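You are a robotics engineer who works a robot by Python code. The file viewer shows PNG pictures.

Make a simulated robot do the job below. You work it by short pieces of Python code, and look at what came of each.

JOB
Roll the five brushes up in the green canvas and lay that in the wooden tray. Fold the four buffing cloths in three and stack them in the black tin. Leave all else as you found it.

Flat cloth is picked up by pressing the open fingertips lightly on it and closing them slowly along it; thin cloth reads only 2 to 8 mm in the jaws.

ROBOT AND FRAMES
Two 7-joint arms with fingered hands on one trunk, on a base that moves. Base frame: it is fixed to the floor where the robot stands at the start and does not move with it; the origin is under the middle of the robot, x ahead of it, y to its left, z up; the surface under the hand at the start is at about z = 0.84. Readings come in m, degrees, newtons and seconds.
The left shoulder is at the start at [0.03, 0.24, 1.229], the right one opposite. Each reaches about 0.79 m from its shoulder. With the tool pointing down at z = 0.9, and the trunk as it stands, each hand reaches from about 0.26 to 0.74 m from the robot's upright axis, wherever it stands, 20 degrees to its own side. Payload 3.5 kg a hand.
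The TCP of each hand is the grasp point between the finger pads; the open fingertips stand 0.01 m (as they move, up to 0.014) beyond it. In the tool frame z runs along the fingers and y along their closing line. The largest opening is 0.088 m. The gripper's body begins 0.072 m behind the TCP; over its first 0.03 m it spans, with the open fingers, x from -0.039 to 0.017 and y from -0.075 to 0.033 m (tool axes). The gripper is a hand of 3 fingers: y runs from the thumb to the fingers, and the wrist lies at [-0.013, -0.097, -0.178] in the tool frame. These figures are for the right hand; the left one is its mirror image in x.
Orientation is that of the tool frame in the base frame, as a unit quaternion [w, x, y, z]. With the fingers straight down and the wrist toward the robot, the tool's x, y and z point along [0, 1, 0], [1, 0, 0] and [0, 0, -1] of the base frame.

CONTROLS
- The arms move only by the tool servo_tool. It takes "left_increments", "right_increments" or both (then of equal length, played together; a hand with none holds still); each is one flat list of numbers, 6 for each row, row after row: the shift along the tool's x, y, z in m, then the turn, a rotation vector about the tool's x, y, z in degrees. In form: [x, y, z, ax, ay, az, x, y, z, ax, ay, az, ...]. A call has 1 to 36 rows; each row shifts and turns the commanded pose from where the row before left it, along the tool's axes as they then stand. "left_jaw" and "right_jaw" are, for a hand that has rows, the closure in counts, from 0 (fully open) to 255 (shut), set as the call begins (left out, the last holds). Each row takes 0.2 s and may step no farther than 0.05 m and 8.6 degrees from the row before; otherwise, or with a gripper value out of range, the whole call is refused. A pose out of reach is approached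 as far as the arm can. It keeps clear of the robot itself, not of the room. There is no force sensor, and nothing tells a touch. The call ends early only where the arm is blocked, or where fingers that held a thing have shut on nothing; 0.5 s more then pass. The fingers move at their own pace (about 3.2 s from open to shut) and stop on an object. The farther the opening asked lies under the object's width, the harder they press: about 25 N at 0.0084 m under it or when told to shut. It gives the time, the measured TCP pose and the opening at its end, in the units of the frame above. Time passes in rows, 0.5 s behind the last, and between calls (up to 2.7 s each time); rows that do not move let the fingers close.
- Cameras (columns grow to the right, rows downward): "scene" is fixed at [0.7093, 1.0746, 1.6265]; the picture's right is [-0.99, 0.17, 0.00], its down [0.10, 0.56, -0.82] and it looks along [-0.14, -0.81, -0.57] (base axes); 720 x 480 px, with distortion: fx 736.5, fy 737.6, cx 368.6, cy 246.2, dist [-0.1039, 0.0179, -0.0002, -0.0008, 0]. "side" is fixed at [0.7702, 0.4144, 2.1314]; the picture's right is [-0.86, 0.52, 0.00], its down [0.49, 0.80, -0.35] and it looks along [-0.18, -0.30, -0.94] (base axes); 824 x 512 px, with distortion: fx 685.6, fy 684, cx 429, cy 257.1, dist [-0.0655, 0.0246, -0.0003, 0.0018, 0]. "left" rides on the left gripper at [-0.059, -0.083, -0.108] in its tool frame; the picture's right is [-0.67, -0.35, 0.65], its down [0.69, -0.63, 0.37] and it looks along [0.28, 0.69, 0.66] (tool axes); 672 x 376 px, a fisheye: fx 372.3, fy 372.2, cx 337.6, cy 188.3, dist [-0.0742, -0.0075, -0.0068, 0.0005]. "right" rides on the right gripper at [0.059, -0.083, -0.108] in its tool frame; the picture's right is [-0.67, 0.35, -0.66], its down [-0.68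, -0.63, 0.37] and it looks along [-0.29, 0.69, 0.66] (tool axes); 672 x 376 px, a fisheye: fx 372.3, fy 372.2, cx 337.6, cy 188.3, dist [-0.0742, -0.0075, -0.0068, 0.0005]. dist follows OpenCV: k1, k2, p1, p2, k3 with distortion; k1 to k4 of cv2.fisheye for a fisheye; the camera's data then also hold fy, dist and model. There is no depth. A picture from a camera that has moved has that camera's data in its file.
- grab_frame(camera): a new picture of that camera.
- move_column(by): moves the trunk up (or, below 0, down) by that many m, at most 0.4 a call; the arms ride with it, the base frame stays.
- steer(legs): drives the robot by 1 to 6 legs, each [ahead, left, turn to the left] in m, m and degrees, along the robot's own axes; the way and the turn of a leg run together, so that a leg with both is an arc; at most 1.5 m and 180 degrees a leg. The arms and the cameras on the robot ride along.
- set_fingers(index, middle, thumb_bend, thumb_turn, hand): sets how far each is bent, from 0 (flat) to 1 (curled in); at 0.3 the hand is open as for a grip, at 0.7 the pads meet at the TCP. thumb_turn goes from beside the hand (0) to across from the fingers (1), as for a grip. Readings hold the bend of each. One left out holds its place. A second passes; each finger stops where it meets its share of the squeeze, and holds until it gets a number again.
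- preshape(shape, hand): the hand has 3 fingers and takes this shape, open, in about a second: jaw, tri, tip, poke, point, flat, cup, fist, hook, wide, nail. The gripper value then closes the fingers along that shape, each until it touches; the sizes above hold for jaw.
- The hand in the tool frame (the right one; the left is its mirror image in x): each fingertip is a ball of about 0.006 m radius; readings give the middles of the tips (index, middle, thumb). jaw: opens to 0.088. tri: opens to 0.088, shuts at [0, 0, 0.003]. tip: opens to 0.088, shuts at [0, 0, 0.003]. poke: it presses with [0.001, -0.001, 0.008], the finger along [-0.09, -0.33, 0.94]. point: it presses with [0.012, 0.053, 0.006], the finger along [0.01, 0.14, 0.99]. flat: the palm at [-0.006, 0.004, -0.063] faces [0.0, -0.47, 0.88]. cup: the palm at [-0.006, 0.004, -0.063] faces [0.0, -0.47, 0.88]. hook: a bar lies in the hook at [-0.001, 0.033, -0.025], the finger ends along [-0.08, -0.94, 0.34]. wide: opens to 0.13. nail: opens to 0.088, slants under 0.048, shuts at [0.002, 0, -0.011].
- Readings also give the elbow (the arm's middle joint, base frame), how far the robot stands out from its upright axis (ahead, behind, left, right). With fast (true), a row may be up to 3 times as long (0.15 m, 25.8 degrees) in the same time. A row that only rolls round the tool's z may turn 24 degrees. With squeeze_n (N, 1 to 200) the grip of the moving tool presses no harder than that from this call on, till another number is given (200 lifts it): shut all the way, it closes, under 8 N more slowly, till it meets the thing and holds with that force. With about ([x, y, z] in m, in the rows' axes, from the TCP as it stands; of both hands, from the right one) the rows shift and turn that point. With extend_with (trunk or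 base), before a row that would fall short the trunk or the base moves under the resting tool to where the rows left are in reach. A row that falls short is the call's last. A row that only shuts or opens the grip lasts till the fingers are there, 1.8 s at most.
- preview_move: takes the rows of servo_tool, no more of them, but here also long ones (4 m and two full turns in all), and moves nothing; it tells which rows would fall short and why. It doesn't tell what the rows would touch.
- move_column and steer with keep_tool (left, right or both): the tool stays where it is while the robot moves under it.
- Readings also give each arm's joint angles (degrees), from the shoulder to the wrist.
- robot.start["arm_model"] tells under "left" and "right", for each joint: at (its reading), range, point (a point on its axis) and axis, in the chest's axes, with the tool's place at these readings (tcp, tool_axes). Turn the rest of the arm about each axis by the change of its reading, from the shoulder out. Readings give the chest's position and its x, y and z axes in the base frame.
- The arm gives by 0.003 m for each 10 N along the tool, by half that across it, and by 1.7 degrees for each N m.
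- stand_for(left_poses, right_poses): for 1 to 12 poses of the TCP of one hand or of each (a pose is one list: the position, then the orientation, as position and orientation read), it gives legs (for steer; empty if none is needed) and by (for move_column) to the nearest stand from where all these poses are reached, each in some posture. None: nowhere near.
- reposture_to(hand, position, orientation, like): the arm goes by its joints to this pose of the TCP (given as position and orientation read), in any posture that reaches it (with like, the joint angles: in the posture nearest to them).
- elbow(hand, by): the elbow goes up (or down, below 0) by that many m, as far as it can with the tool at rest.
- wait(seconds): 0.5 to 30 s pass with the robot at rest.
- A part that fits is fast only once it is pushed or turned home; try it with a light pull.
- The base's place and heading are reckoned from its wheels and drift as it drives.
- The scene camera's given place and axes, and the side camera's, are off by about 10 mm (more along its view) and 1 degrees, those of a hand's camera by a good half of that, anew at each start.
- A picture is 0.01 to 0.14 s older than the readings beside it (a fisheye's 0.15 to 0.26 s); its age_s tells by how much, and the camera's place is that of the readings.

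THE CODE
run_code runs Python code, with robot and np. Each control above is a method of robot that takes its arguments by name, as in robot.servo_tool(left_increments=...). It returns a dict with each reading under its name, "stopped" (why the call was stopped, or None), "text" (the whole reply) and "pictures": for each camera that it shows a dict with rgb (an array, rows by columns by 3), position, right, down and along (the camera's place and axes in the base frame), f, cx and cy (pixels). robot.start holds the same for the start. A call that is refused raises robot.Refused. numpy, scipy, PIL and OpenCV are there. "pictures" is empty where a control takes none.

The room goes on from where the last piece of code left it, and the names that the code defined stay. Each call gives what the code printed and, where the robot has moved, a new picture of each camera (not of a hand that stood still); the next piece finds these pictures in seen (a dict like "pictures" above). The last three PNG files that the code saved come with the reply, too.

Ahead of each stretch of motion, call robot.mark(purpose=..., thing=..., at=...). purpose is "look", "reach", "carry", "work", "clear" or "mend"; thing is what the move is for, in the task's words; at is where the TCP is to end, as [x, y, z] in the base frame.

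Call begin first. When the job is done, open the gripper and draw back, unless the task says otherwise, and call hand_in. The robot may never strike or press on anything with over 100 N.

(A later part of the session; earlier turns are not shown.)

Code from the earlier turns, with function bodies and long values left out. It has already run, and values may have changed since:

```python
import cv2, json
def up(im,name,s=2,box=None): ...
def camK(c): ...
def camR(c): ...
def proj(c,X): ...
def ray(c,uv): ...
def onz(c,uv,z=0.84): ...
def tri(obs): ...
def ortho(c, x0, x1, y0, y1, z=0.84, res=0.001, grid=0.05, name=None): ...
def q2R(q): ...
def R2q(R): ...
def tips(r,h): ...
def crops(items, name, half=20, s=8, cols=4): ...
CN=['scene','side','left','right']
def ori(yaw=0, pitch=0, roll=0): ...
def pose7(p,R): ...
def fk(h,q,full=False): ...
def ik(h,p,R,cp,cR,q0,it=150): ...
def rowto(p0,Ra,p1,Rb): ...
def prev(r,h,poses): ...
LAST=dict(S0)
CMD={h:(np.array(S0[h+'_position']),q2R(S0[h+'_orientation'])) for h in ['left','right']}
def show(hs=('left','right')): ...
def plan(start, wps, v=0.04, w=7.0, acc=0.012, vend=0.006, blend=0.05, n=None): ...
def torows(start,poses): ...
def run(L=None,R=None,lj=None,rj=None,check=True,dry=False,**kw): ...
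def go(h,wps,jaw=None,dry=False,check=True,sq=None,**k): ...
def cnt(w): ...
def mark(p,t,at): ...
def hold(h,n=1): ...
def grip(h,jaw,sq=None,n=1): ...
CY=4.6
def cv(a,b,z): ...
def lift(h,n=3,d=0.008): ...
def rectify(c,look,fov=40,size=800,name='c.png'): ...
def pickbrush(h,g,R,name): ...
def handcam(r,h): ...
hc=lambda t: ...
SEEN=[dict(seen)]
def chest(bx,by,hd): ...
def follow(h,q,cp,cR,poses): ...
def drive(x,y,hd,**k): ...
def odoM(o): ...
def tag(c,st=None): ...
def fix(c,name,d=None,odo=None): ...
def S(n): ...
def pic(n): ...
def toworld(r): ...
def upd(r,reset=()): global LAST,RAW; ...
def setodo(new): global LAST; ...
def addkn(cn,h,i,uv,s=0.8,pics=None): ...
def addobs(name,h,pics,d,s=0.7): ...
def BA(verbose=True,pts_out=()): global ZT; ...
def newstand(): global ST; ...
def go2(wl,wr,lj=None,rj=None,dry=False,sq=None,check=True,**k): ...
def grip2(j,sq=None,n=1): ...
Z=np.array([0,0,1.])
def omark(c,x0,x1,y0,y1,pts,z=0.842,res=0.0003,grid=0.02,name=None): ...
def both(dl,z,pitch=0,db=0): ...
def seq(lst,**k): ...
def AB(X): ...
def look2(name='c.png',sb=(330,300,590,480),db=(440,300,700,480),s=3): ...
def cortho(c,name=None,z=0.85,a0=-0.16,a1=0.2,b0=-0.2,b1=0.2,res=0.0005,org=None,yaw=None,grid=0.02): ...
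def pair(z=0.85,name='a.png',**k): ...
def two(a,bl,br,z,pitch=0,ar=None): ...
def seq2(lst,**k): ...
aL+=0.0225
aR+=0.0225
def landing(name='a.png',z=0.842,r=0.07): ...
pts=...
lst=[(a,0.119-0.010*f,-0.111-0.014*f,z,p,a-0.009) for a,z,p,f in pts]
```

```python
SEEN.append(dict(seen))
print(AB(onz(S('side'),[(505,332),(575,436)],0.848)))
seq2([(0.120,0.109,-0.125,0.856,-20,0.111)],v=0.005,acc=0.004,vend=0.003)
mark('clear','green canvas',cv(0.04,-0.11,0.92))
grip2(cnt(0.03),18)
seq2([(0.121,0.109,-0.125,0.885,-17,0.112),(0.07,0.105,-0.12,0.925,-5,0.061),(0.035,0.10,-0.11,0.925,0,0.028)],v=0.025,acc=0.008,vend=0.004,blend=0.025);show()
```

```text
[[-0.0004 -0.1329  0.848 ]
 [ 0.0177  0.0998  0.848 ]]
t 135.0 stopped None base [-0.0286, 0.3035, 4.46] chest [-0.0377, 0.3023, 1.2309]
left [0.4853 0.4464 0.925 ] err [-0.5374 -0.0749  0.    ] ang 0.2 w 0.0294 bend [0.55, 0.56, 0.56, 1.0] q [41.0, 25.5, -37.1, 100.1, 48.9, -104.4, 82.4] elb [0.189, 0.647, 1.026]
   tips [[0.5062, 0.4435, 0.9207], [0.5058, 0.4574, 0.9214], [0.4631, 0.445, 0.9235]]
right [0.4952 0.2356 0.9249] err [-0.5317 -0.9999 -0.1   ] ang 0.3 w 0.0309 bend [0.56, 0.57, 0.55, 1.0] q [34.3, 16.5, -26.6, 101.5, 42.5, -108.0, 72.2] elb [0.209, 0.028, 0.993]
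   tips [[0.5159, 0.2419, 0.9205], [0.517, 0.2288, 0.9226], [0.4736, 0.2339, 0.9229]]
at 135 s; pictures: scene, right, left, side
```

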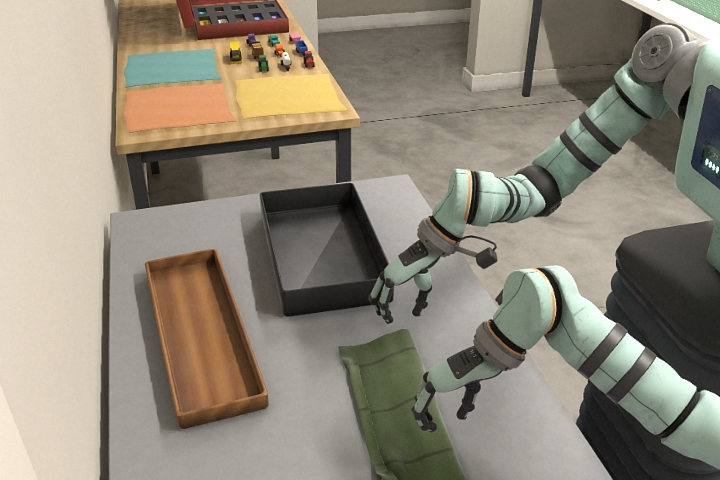

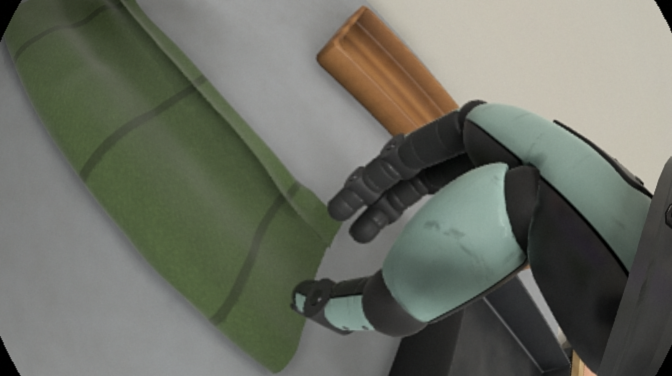

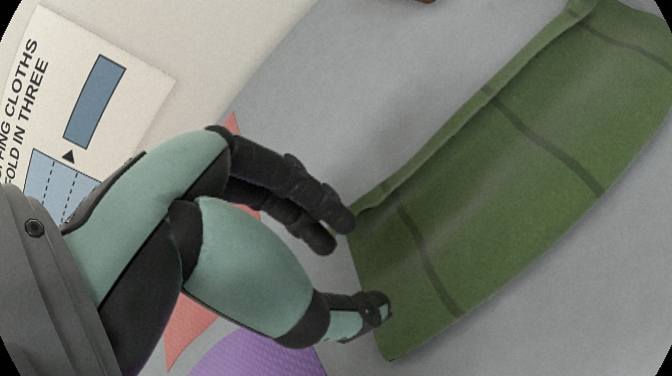

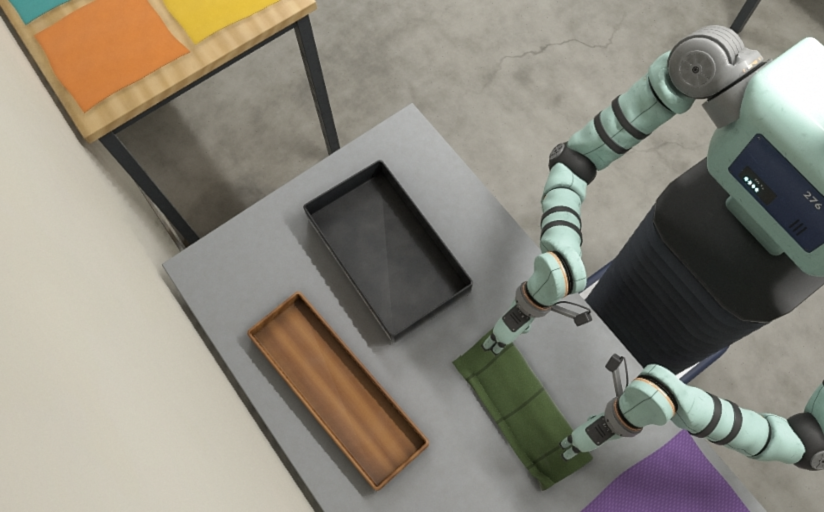

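```python
SEEN.append(dict(seen))
pair(0.848,a0=-0.04,a1=0.16,res=0.0005);look2(s=4,sb=(310,320,510,480),db=(430,330,630,490))
# profile along the middle stripe from two hand cameras
def stripe(c,p0,p1,n=40,w=14):
    g=cv2.GaussianBlur(c['rgb'].astype(np.float32).sum(2),(0,0),1.2);p0=np.array(p0,float);p1=np.array(p1,float);d=(p1-p0)/np.linalg.norm(p1-p0);nn=np.array([-d[1],d[0]]);out=[]
    for t in np.linspace(0,1,n):
        ss=np.linspace(-w,w,4*w+1);pp=p0+t*(p1-p0)+ss[:,None]*nn
        v=cv2.remap(g,pp[:,:1].astype(np.float32),pp[:,1:].astype(np.float32),cv2.INTER_LINEAR).ravel();v=v-np.polyval(np.polyfit(ss,v,1),ss);out.append(pp[np.argmin(v)])
    return np.array(out)
sl=stripe(S('left'),(487,92),(601,193));sr=stripe(S('right'),(203,79),(82,177),n=160)
for u in sl[::3]:
    best=min((tri([(S('left'),u),(S('right'),v)]) for v in sr),key=lambda t:t[1][0]);print(AB(best[0])[0],round(best[1][0],4))
```

```text
[ 0.1123 -0.0078  0.8486] 0.0
[ 0.1056 -0.0074  0.8445] 0.0
[ 0.0959 -0.006   0.8444] 0.0001
[ 0.0888 -0.0046  0.8413] 0.0
[ 0.079  -0.0048  0.8428] 0.0002
[ 0.071  -0.0034  0.8411] 0.0001
[ 0.0604 -0.0032  0.8452] 0.0
[ 0.0501 -0.0037  0.8492] 0.0001
[ 0.0553 -0.0111  0.8233] 0.0001
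[ 0.0323 -0.0045  0.8554] 0.0001
[ 0.0246 -0.0051  0.8565] 0.0001
[ 0.0176 -0.0064  0.8575] 0.0001
[ 0.0112 -0.0062  0.8557] 0.0001
[ 0.0049 -0.0068  0.8544] 0.0
at 135 s; pictures: a.png, c.png
```

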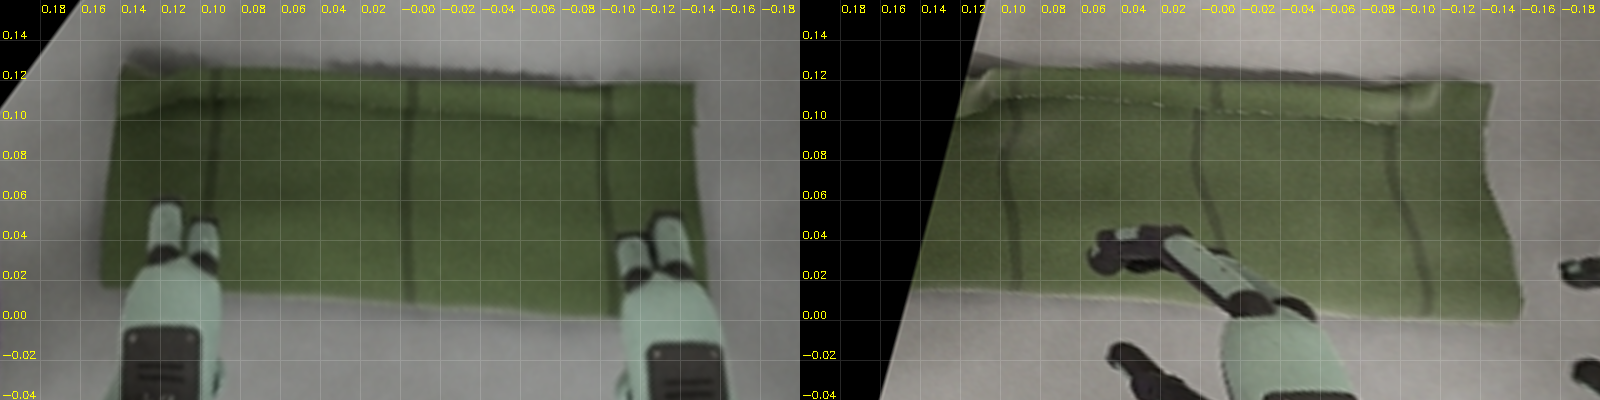

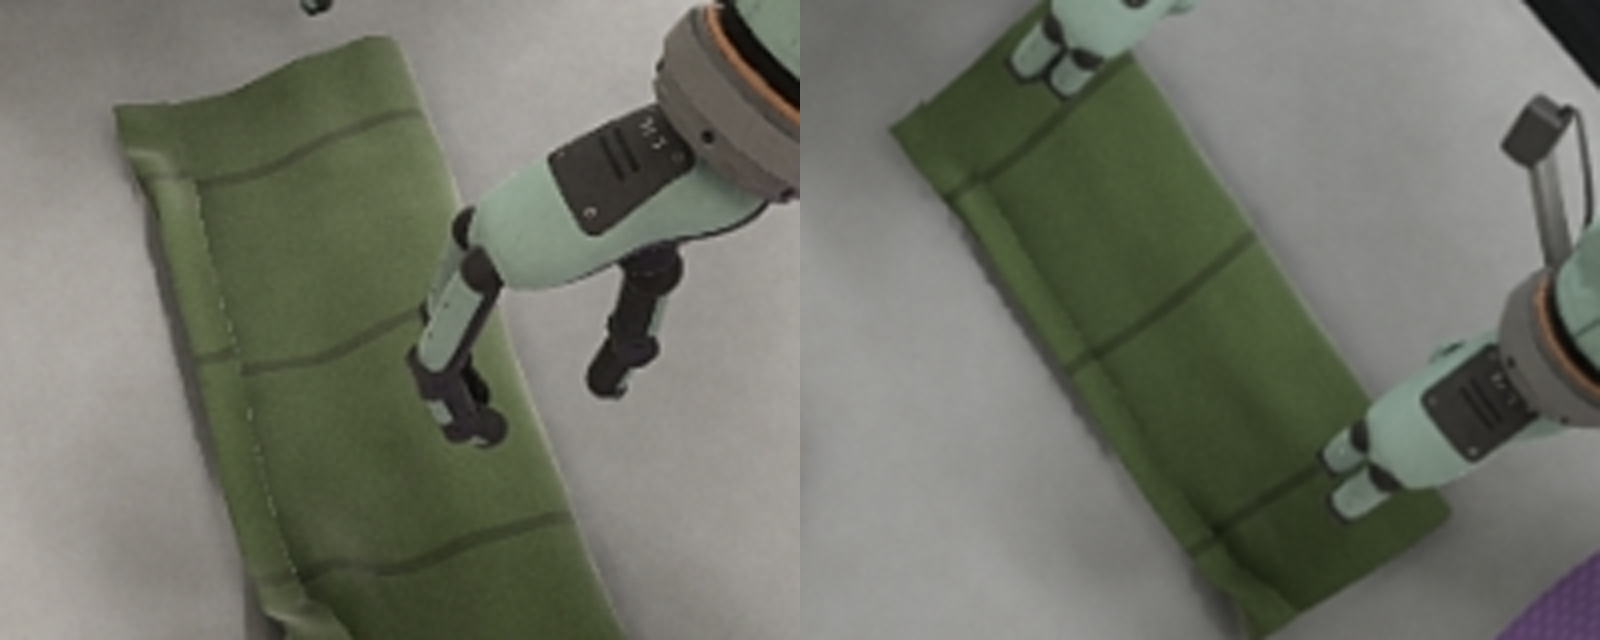

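```python
BY=CY-3.3;B0=cv(0.008,0,0)   # near side of the bundle at its middle
ua2=np.array([np.cos(np.radians(BY)),np.sin(np.radians(BY)),0]);ub2=np.array([-ua2[1],ua2[0],0])
OP=0.062
def fing(h,a,z,toe=15,pitch=-3,b=0.058):
    s=1 if h=='left' else -1;R=ori(BY-s*toe,pitch);tip=np.array([0.002*s,OP/2+0.0065,0.003])
    return (B0+a*ua2+s*b*ub2+(z+0.006)*Z-R@tip,R)
def strokes(lst,**k): return go2([fing('left',*a) for a in lst],[fing('right',*a) for a in lst],**k)
mark('reach','green canvas',fing('right',0.036,0.852)[0])
strokes([(0.038,0.885),(0.037,0.862)],lj=cnt(OP),rj=cnt(OP),v=0.012,acc=0.005,vend=0.003,blend=0.02);show()
strokes([(0.037,0.851)],v=0.005,acc=0.003,vend=0.002);show()
```

```text
t 137.3 stopped None base [-0.0286, 0.3035, 4.46] chest [-0.0374, 0.3024, 1.2309]
left [0.466  0.41   0.8732] err [ 0.0555 -0.3351  0.2415] ang 0.2 w 0.0598 bend [0.43, 0.42, 0.43, 0.99] q [39.7, 25.7, -43.3, 95.8, 49.5, -87.9, 62.8] elb [0.182, 0.648, 1.02]
   tips [[0.4994, 0.3964, 0.8689], [0.504, 0.4096, 0.8674], [0.4302, 0.4183, 0.8729]]
right [0.4695 0.2783 0.873 ] err [ 0.5934 -0.6291  0.0415] ang 0.1 w 0.0611 bend [0.42, 0.42, 0.43, 0.99] q [33.1, 15.5, -33.9, 96.4, 41.4, -96.9, 62.7] elb [0.201, 0.034, 0.986]
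   tips [[0.5034, 0.2932, 0.8679], [0.5071, 0.2794, 0.8682], [0.433, 0.2673, 0.8725]]
t 138.3 stopped None base [-0.0286, 0.3035, 4.46] chest [-0.0375, 0.3024, 1.2309]
left [0.4657 0.4103 0.8618] err [-0.2445 -0.0351 -0.1585] ang 0.2 w 0.0598 bend [0.43, 0.42, 0.43, 0.99] q [39.0, 25.5, -43.9, 94.5, 48.0, -85.7, 61.9] elb [0.179, 0.647, 1.017]
   tips [[0.4991, 0.3967, 0.8574], [0.5037, 0.4099, 0.8559], [0.4299, 0.4186, 0.8615]]
right [0.4695 0.2783 0.8618] err [ 0.5934 -0.6291 -0.1585] ang 0.2 w 0.0611 bend [0.42, 0.42, 0.43, 0.99] q [32.6, 15.6, -34.7, 95.0, 40.0, -94.4, 62.0] elb [0.199, 0.033, 0.985]
   tips [[0.5034, 0.2932, 0.8567], [0.5071, 0.2794, 0.857], [0.433, 0.2674, 0.8613]]
at 138 s; pictures: scene, right, left, side
```

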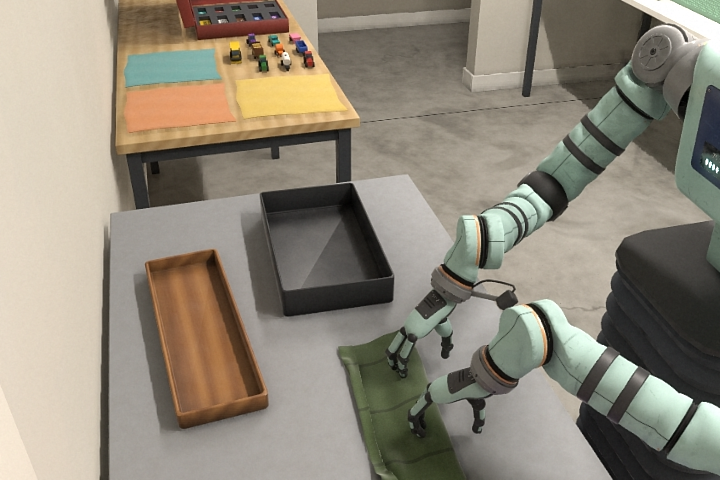

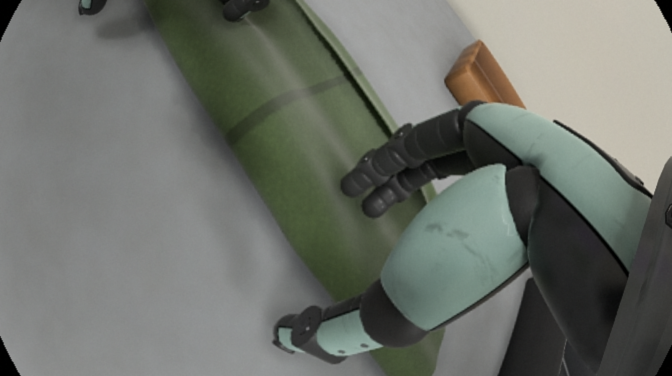

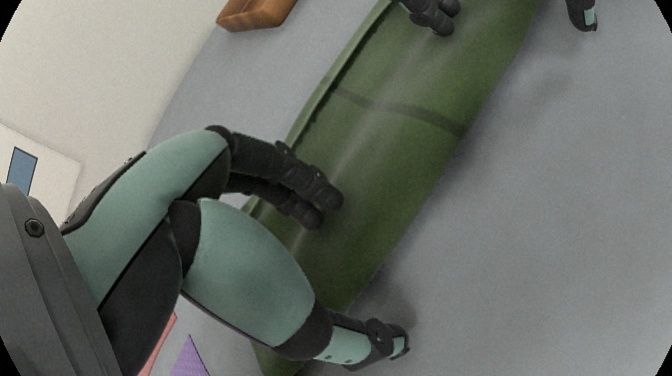

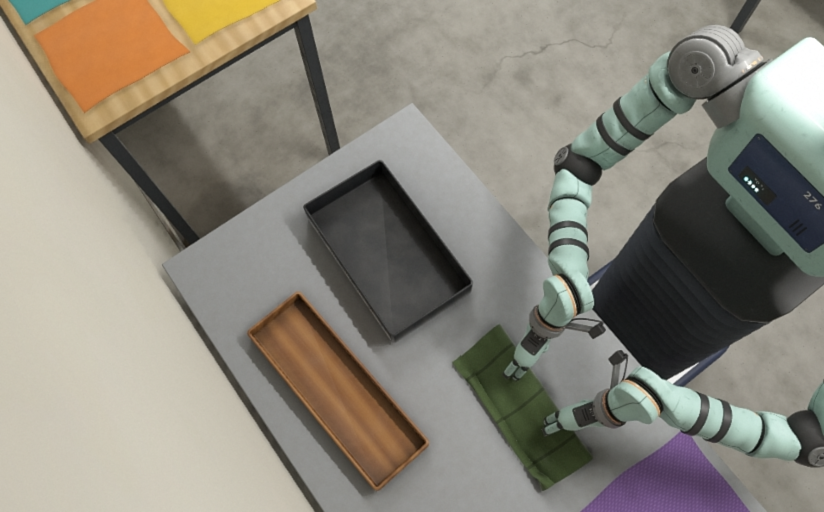

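```python
SEEN.append(dict(seen))
mark('work','green canvas',fing('right',-0.04,0.852)[0])
strokes([(0.035,0.8497),(0.02,0.8503),(0.002,0.851)],v=0.006,acc=0.003,vend=0.003,blend=0.005);show()
seen={k:robot.grab_frame(camera=k)['pictures'][k] for k in CN}
pair(0.848,a0=-0.08,a1=0.16,res=0.0005)
```

```text
t 140.1 stopped None base [-0.0286, 0.3035, 4.46] chest [-0.0379, 0.3024, 1.2308]
left [0.4308 0.4099 0.8618] err [-0.1536  0.379  -0.1585] ang 0.2 w 0.0617 bend [0.42, 0.42, 0.43, 0.99] q [34.5, 26.9, -44.3, 102.7, 46.9, -90.1, 66.0] elb [0.158, 0.657, 1.005]
   tips [[0.4648, 0.397, 0.8564], [0.4688, 0.4095, 0.856], [0.3937, 0.418, 0.8614]]
right [0.4342 0.277  0.862 ] err [ 0.2844 -1.115   0.0415] ang 0.2 w 0.0613 bend [0.42, 0.42, 0.43, 0.99] q [28.1, 16.3, -36.3, 102.8, 39.3, -98.9, 65.9] elb [0.177, 0.024, 0.972]
   tips [[0.4681, 0.2919, 0.8569], [0.4718, 0.2781, 0.8572], [0.3977, 0.2661, 0.8615]]
at 140 s; pictures: scene, right, left, side, a.png
```

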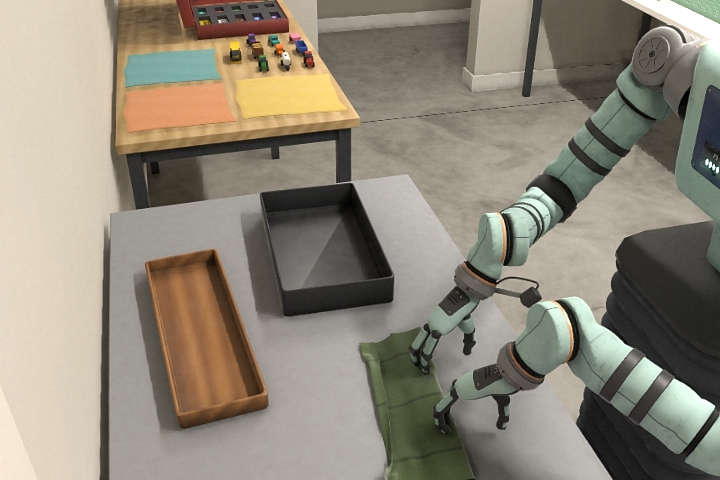

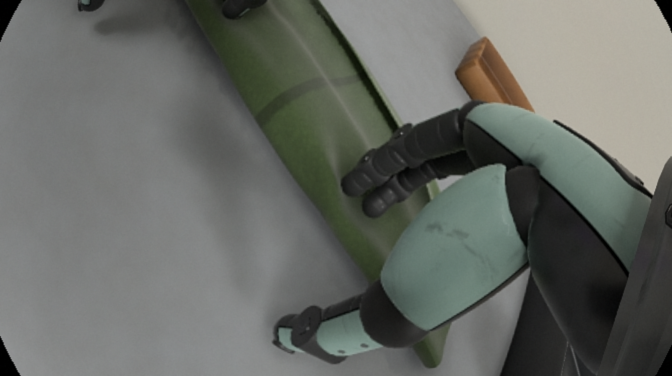

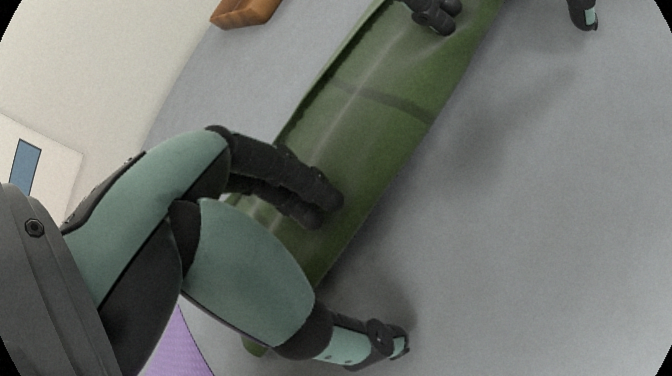

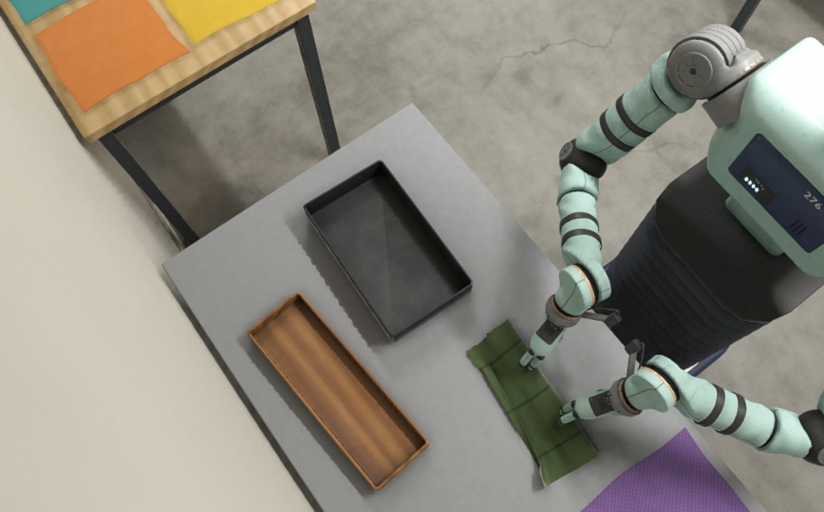

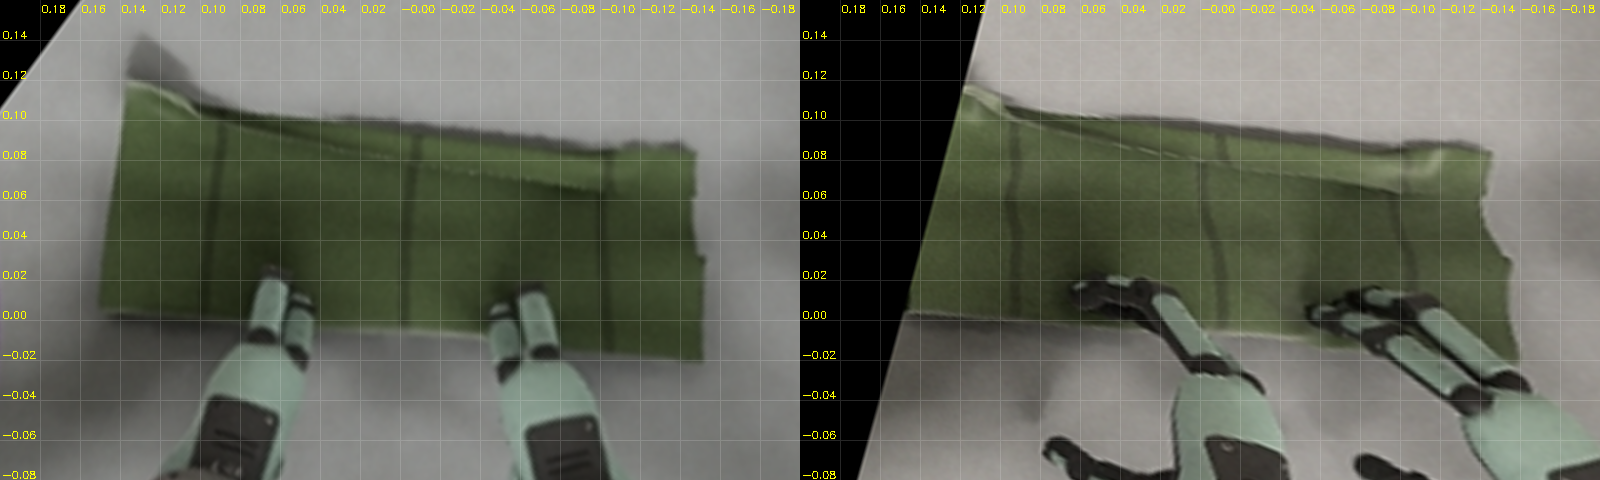

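```python
SEEN.append(dict(seen))
def strokes(lst,dl=0,dzl=0,**k): return go2([fing('left',a[0]+dl,a[1]+dzl,*a[2:]) for a in lst],[fing('right',*a) for a in lst],**k)
a1=plan(CMD['left'],[fing('left',-0.003,0.8495),fing('left',-0.022,0.849)],v=0.007,acc=0.003,vend=0.004,blend=0.005,n=5)
b1=plan(CMD['right'],[fing('right',-0.003,0.8505),fing('right',-0.022,0.850)],v=0.007,acc=0.003,vend=0.004,blend=0.005,n=5)
a1+=plan(a1[-1],[fing('left',-0.022,0.868),fing('left',0.012,0.870),fing('left',0.016,0.862)],v=0.014,acc=0.006,vend=0.004,blend=0.01,n=7)
b1+=plan(b1[-1],[fing('right',-0.022,0.868),fing('right',0.012,0.870),fing('right',0.016,0.862)],v=0.014,acc=0.006,vend=0.004,blend=0.01,n=7)
run(L=a1,R=b1);show()
def fresh():
    global seen
    seen={k:robot.grab_frame(camera=k)['pictures'][k] for k in CN};SEEN.append(dict(seen))
fresh();pair(0.848,a0=-0.08,a1=0.16,res=0.0005)
```

```text
t 143.2 stopped None base [-0.0286, 0.3035, 4.46] chest [-0.0376, 0.3024, 1.2306]
left [0.4448 0.4102 0.873 ] err [-0.15    0.3514  0.0415] ang 0.1 w 0.0615 bend [0.42, 0.42, 0.43, 0.99] q [37.2, 26.8, -43.6, 100.8, 49.4, -90.7, 65.6] elb [0.171, 0.655, 1.014]
   tips [[0.4788, 0.3973, 0.8675], [0.4828, 0.4098, 0.867], [0.4077, 0.4183, 0.8728]]
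right [0.448  0.2779 0.8729] err [ 0.088  -0.5426 -0.0585] ang 0.2 w 0.0609 bend [0.42, 0.42, 0.42, 0.99] q [30.1, 15.4, -34.4, 101.2, 40.9, -100.0, 64.7] elb [0.187, 0.03, 0.977]
   tips [[0.4819, 0.2928, 0.8678], [0.4856, 0.279, 0.8681], [0.4115, 0.267, 0.8724]]
at 143 s; pictures: scene, right, left, side, a.png
```

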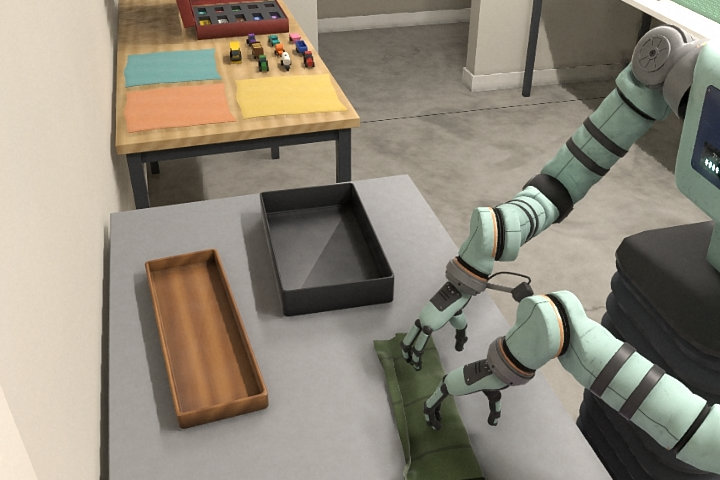

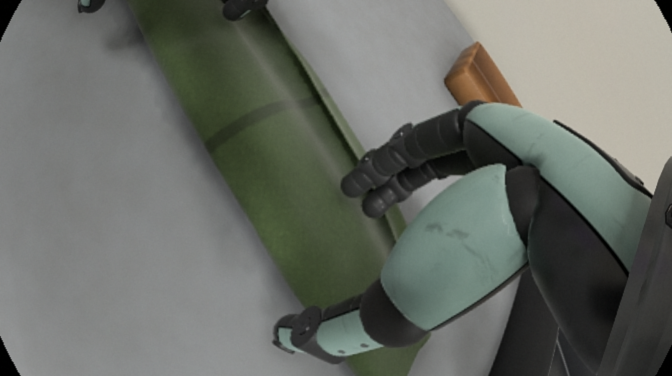

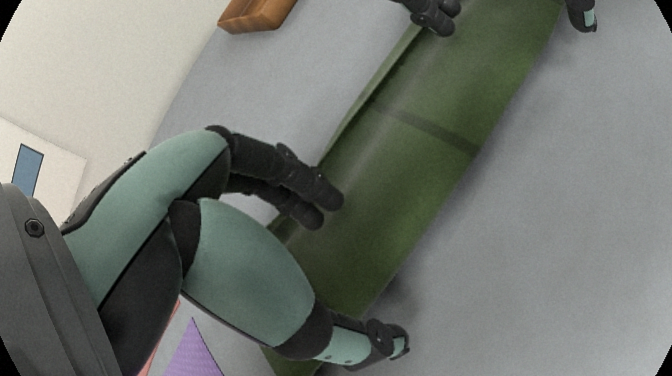

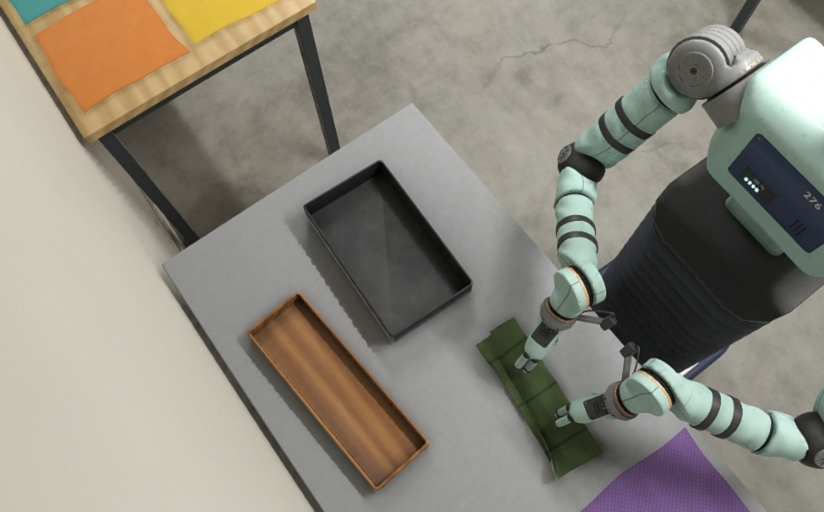

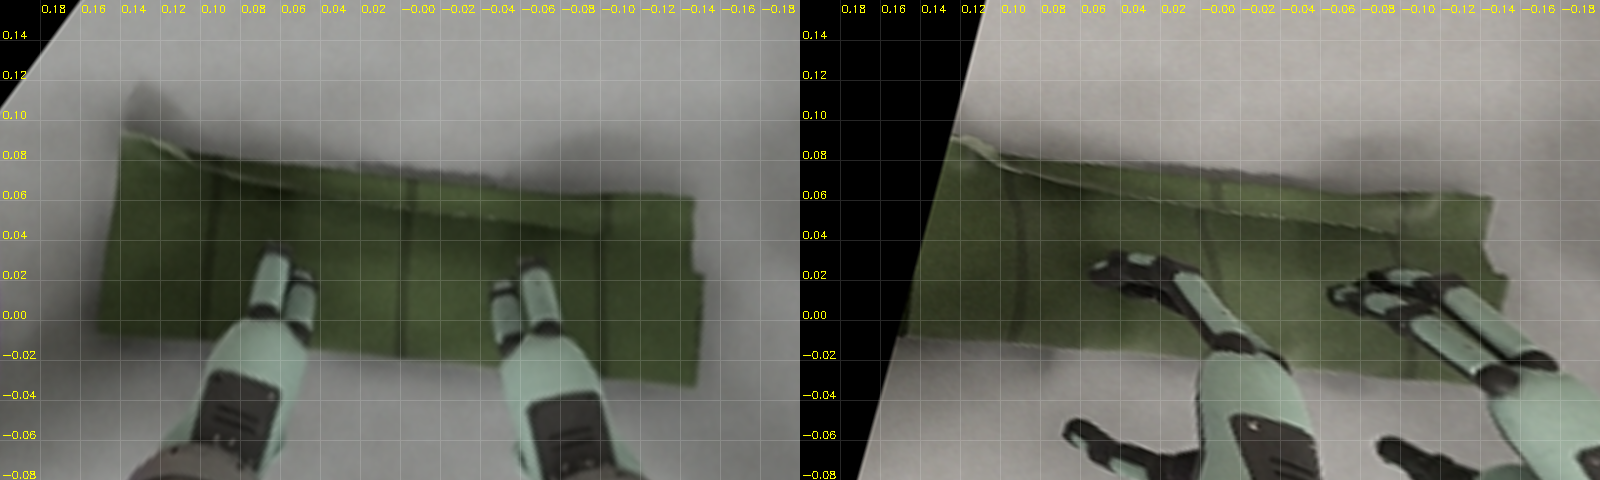

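```python
BY=CY-4.8;ua2=np.array([np.cos(np.radians(BY)),np.sin(np.radians(BY)),0]);ub2=np.array([-ua2[1],ua2[0],0])
BC=cv(0.0045,0.0,0)
def gr(h,z,toe=8,b=0.075): s=1 if h=='left' else -1;return (BC+s*b*ub2+z*Z,ori(BY-s*toe,0))
mark('reach','rolled canvas',gr('right',0.85)[0])
go2([gr('left',0.868),gr('left',0.8505)],[gr('right',0.868),gr('right',0.8505)],lj=cnt(0.066),rj=cnt(0.066),sq=12,v=0.008,acc=0.004,vend=0.002,blend=0.008);show()
fresh();pair(0.848,a0=-0.08,a1=0.16,res=0.0005)
```

```text
t 144.9 stopped None base [-0.0286, 0.3035, 4.46] chest [-0.0378, 0.3023, 1.2306]
left [0.463  0.4198 0.8508] err [-0.7373  0.4596  0.3   ] ang 0.2 w 0.0653 bend [0.4, 0.4, 0.41, 0.99] q [35.8, 25.6, -44.0, 96.0, 40.9, -84.3, 67.2] elb [0.166, 0.65, 1.007]
   tips [[0.5008, 0.4093, 0.847], [0.503, 0.4236, 0.8472], [0.4246, 0.426, 0.8492]]
right [0.4632 0.2684 0.8501] err [-0.0037 -0.9414 -0.4   ] ang 0.3 w 0.0647 bend [0.4, 0.4, 0.41, 0.99] q [28.5, 14.6, -35.3, 97.1, 30.9, -94.3, 70.0] elb [0.179, 0.033, 0.972]
   tips [[0.4998, 0.2783, 0.8475], [0.5028, 0.2649, 0.8475], [0.424, 0.2637, 0.8487]]
at 145 s; pictures: scene, right, left, side, a.png
```

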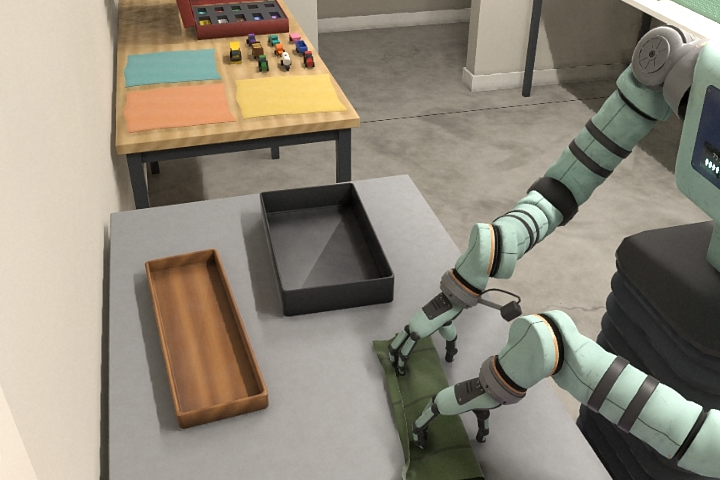

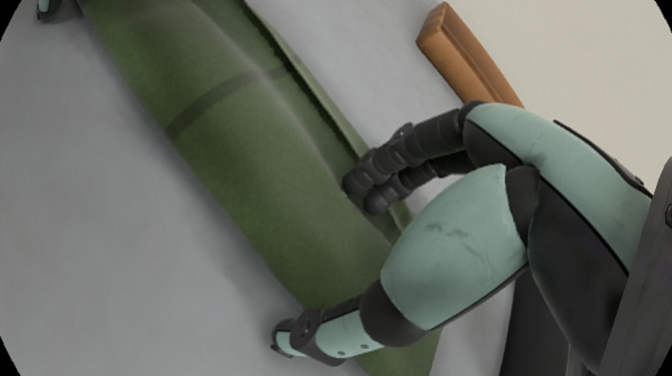

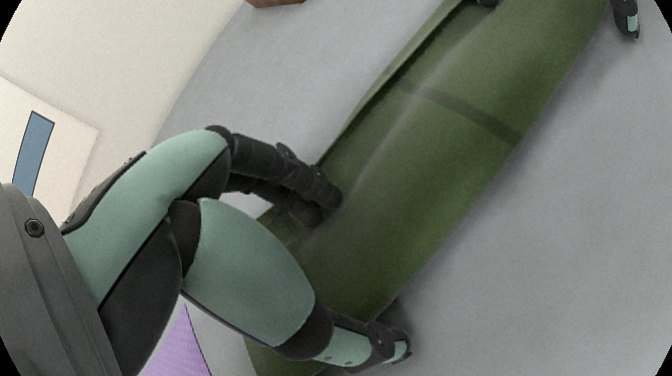

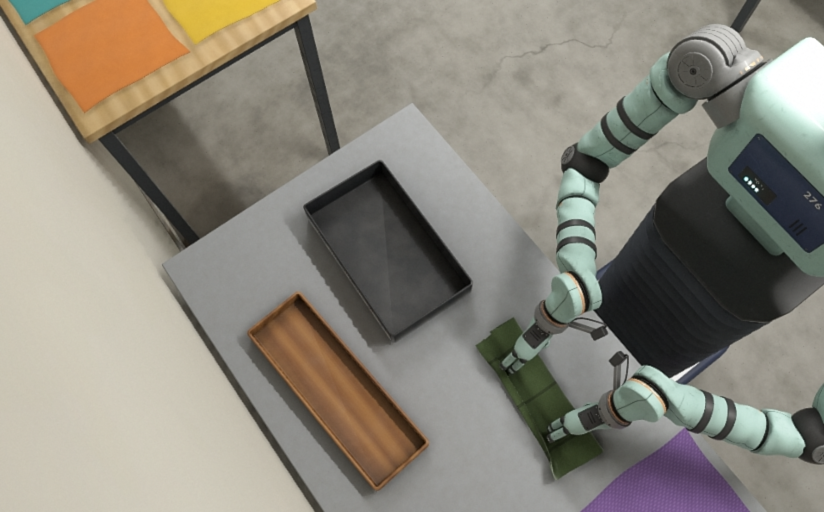

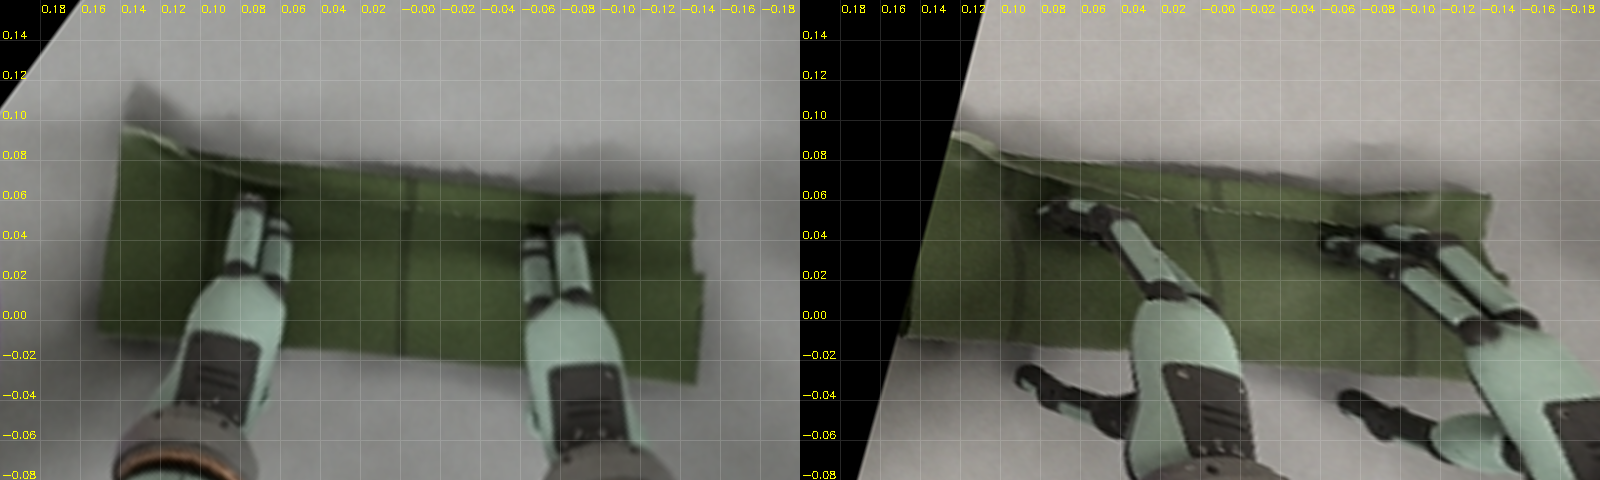

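```python
grip2(cnt(0.014),10,n=10);show()
fresh();pair(0.848,a0=-0.08,a1=0.16,res=0.0005)
```

```text
t 148.1 stopped None base [-0.0286, 0.3035, 4.46] chest [-0.0389, 0.3023, 1.2306]
left [0.4629 0.4197 0.8522] err [-0.8373  0.3596  1.7   ] ang 0.2 w 0.0227 bend [0.64, 0.63, 0.59, 1.0] q [35.9, 25.6, -43.9, 96.0, 41.0, -84.3, 67.2] elb [0.166, 0.65, 1.007]
   tips [[0.4761, 0.4126, 0.8508], [0.4776, 0.4263, 0.8491], [0.4474, 0.4216, 0.8507]]
right [0.4635 0.2686 0.8529] err [ 0.2963 -0.7414  2.4   ] ang 0.4 w 0.0187 bend [0.65, 0.64, 0.6, 1.0] q [28.7, 14.6, -35.1, 97.3, 31.1, -94.6, 70.0] elb [0.18, 0.033, 0.972]
   tips [[0.4745, 0.2742, 0.8502], [0.4768, 0.2617, 0.8503], [0.448, 0.2669, 0.8509]]
at 148 s; pictures: scene, right, left, side, a.png
```

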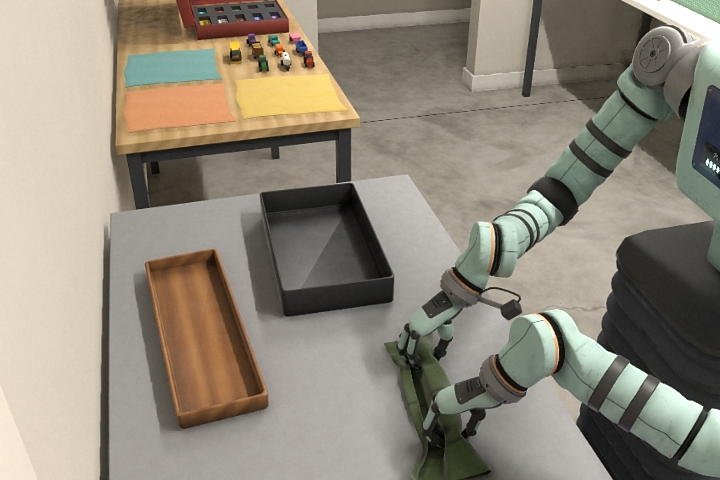

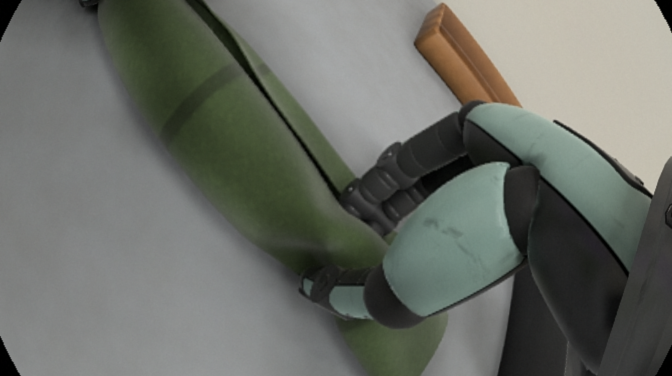

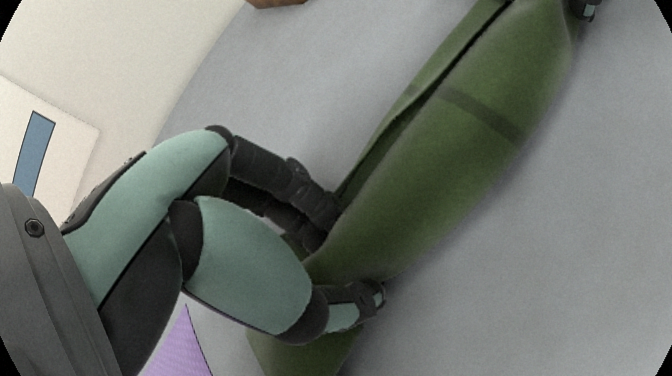

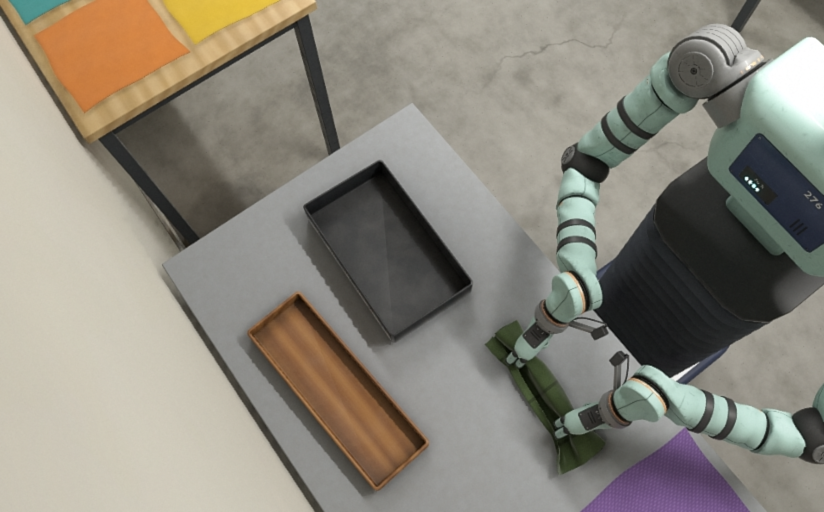

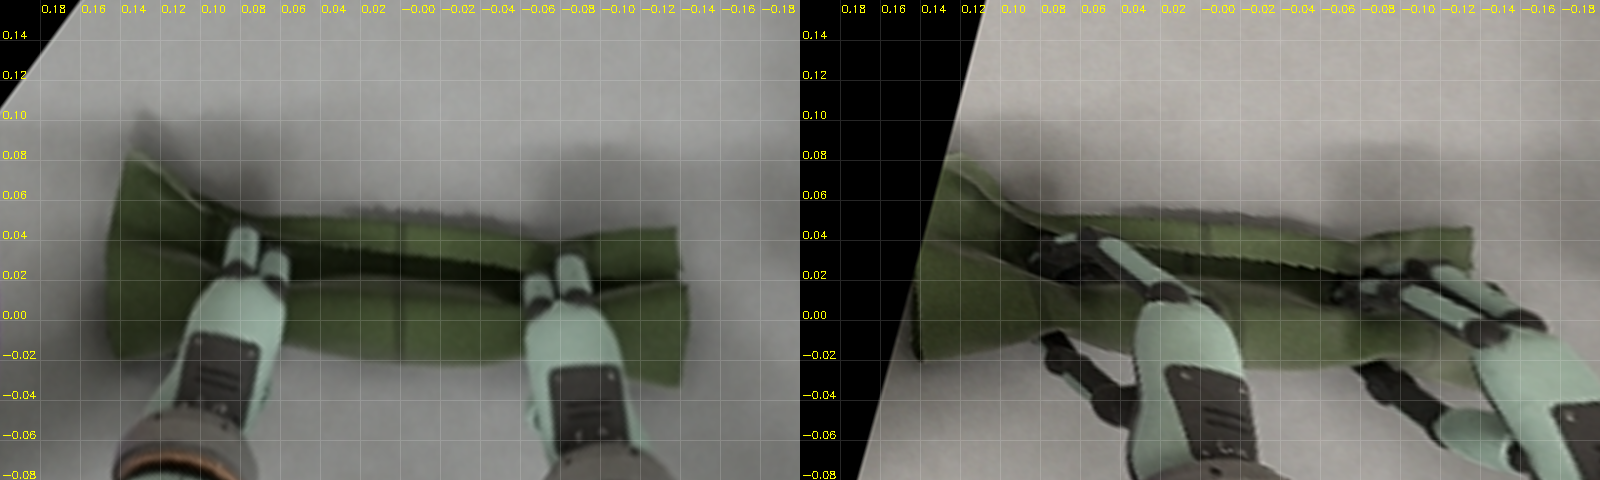

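```python
mark('carry','rolled canvas',[0.80,0.06,0.865])
go2([gr('left',0.858),gr('left',0.895)],[gr('right',0.858),gr('right',0.895)],lj=255,rj=255,sq=10,v=0.008,acc=0.002,vend=0.001,blend=0.004);show()
fresh();look2(s=4,sb=(330,310,530,480),db=(450,310,650,480))
```

```text
t 150.6 stopped None base [-0.0286, 0.3035, 4.46] chest [-0.0376, 0.3024, 1.2309]
left [0.4638 0.4196 0.8946] err [ 0.0627  0.2596 -0.4   ] ang 0.2 w 0.0086 bend [0.7, 0.7, 0.66, 1.0] q [37.8, 26.0, -40.7, 101.1, 47.1, -93.4, 69.6] elb [0.175, 0.651, 1.016]
   tips [[0.47, 0.415, 0.8922], [0.471, 0.4278, 0.8927], [0.4593, 0.4193, 0.8946]]
right [0.4636 0.2681 0.8952] err [ 0.3963 -1.2414  0.2   ] ang 0.3 w 0.009 bend [0.71, 0.7, 0.65, 1.0] q [30.4, 13.5, -31.7, 102.6, 36.7, -104.8, 71.6] elb [0.188, 0.04, 0.977]
   tips [[0.4693, 0.2734, 0.8939], [0.4721, 0.2598, 0.8932], [0.4556, 0.2678, 0.8947]]
at 151 s; pictures: scene, right, left, side, c.png
```

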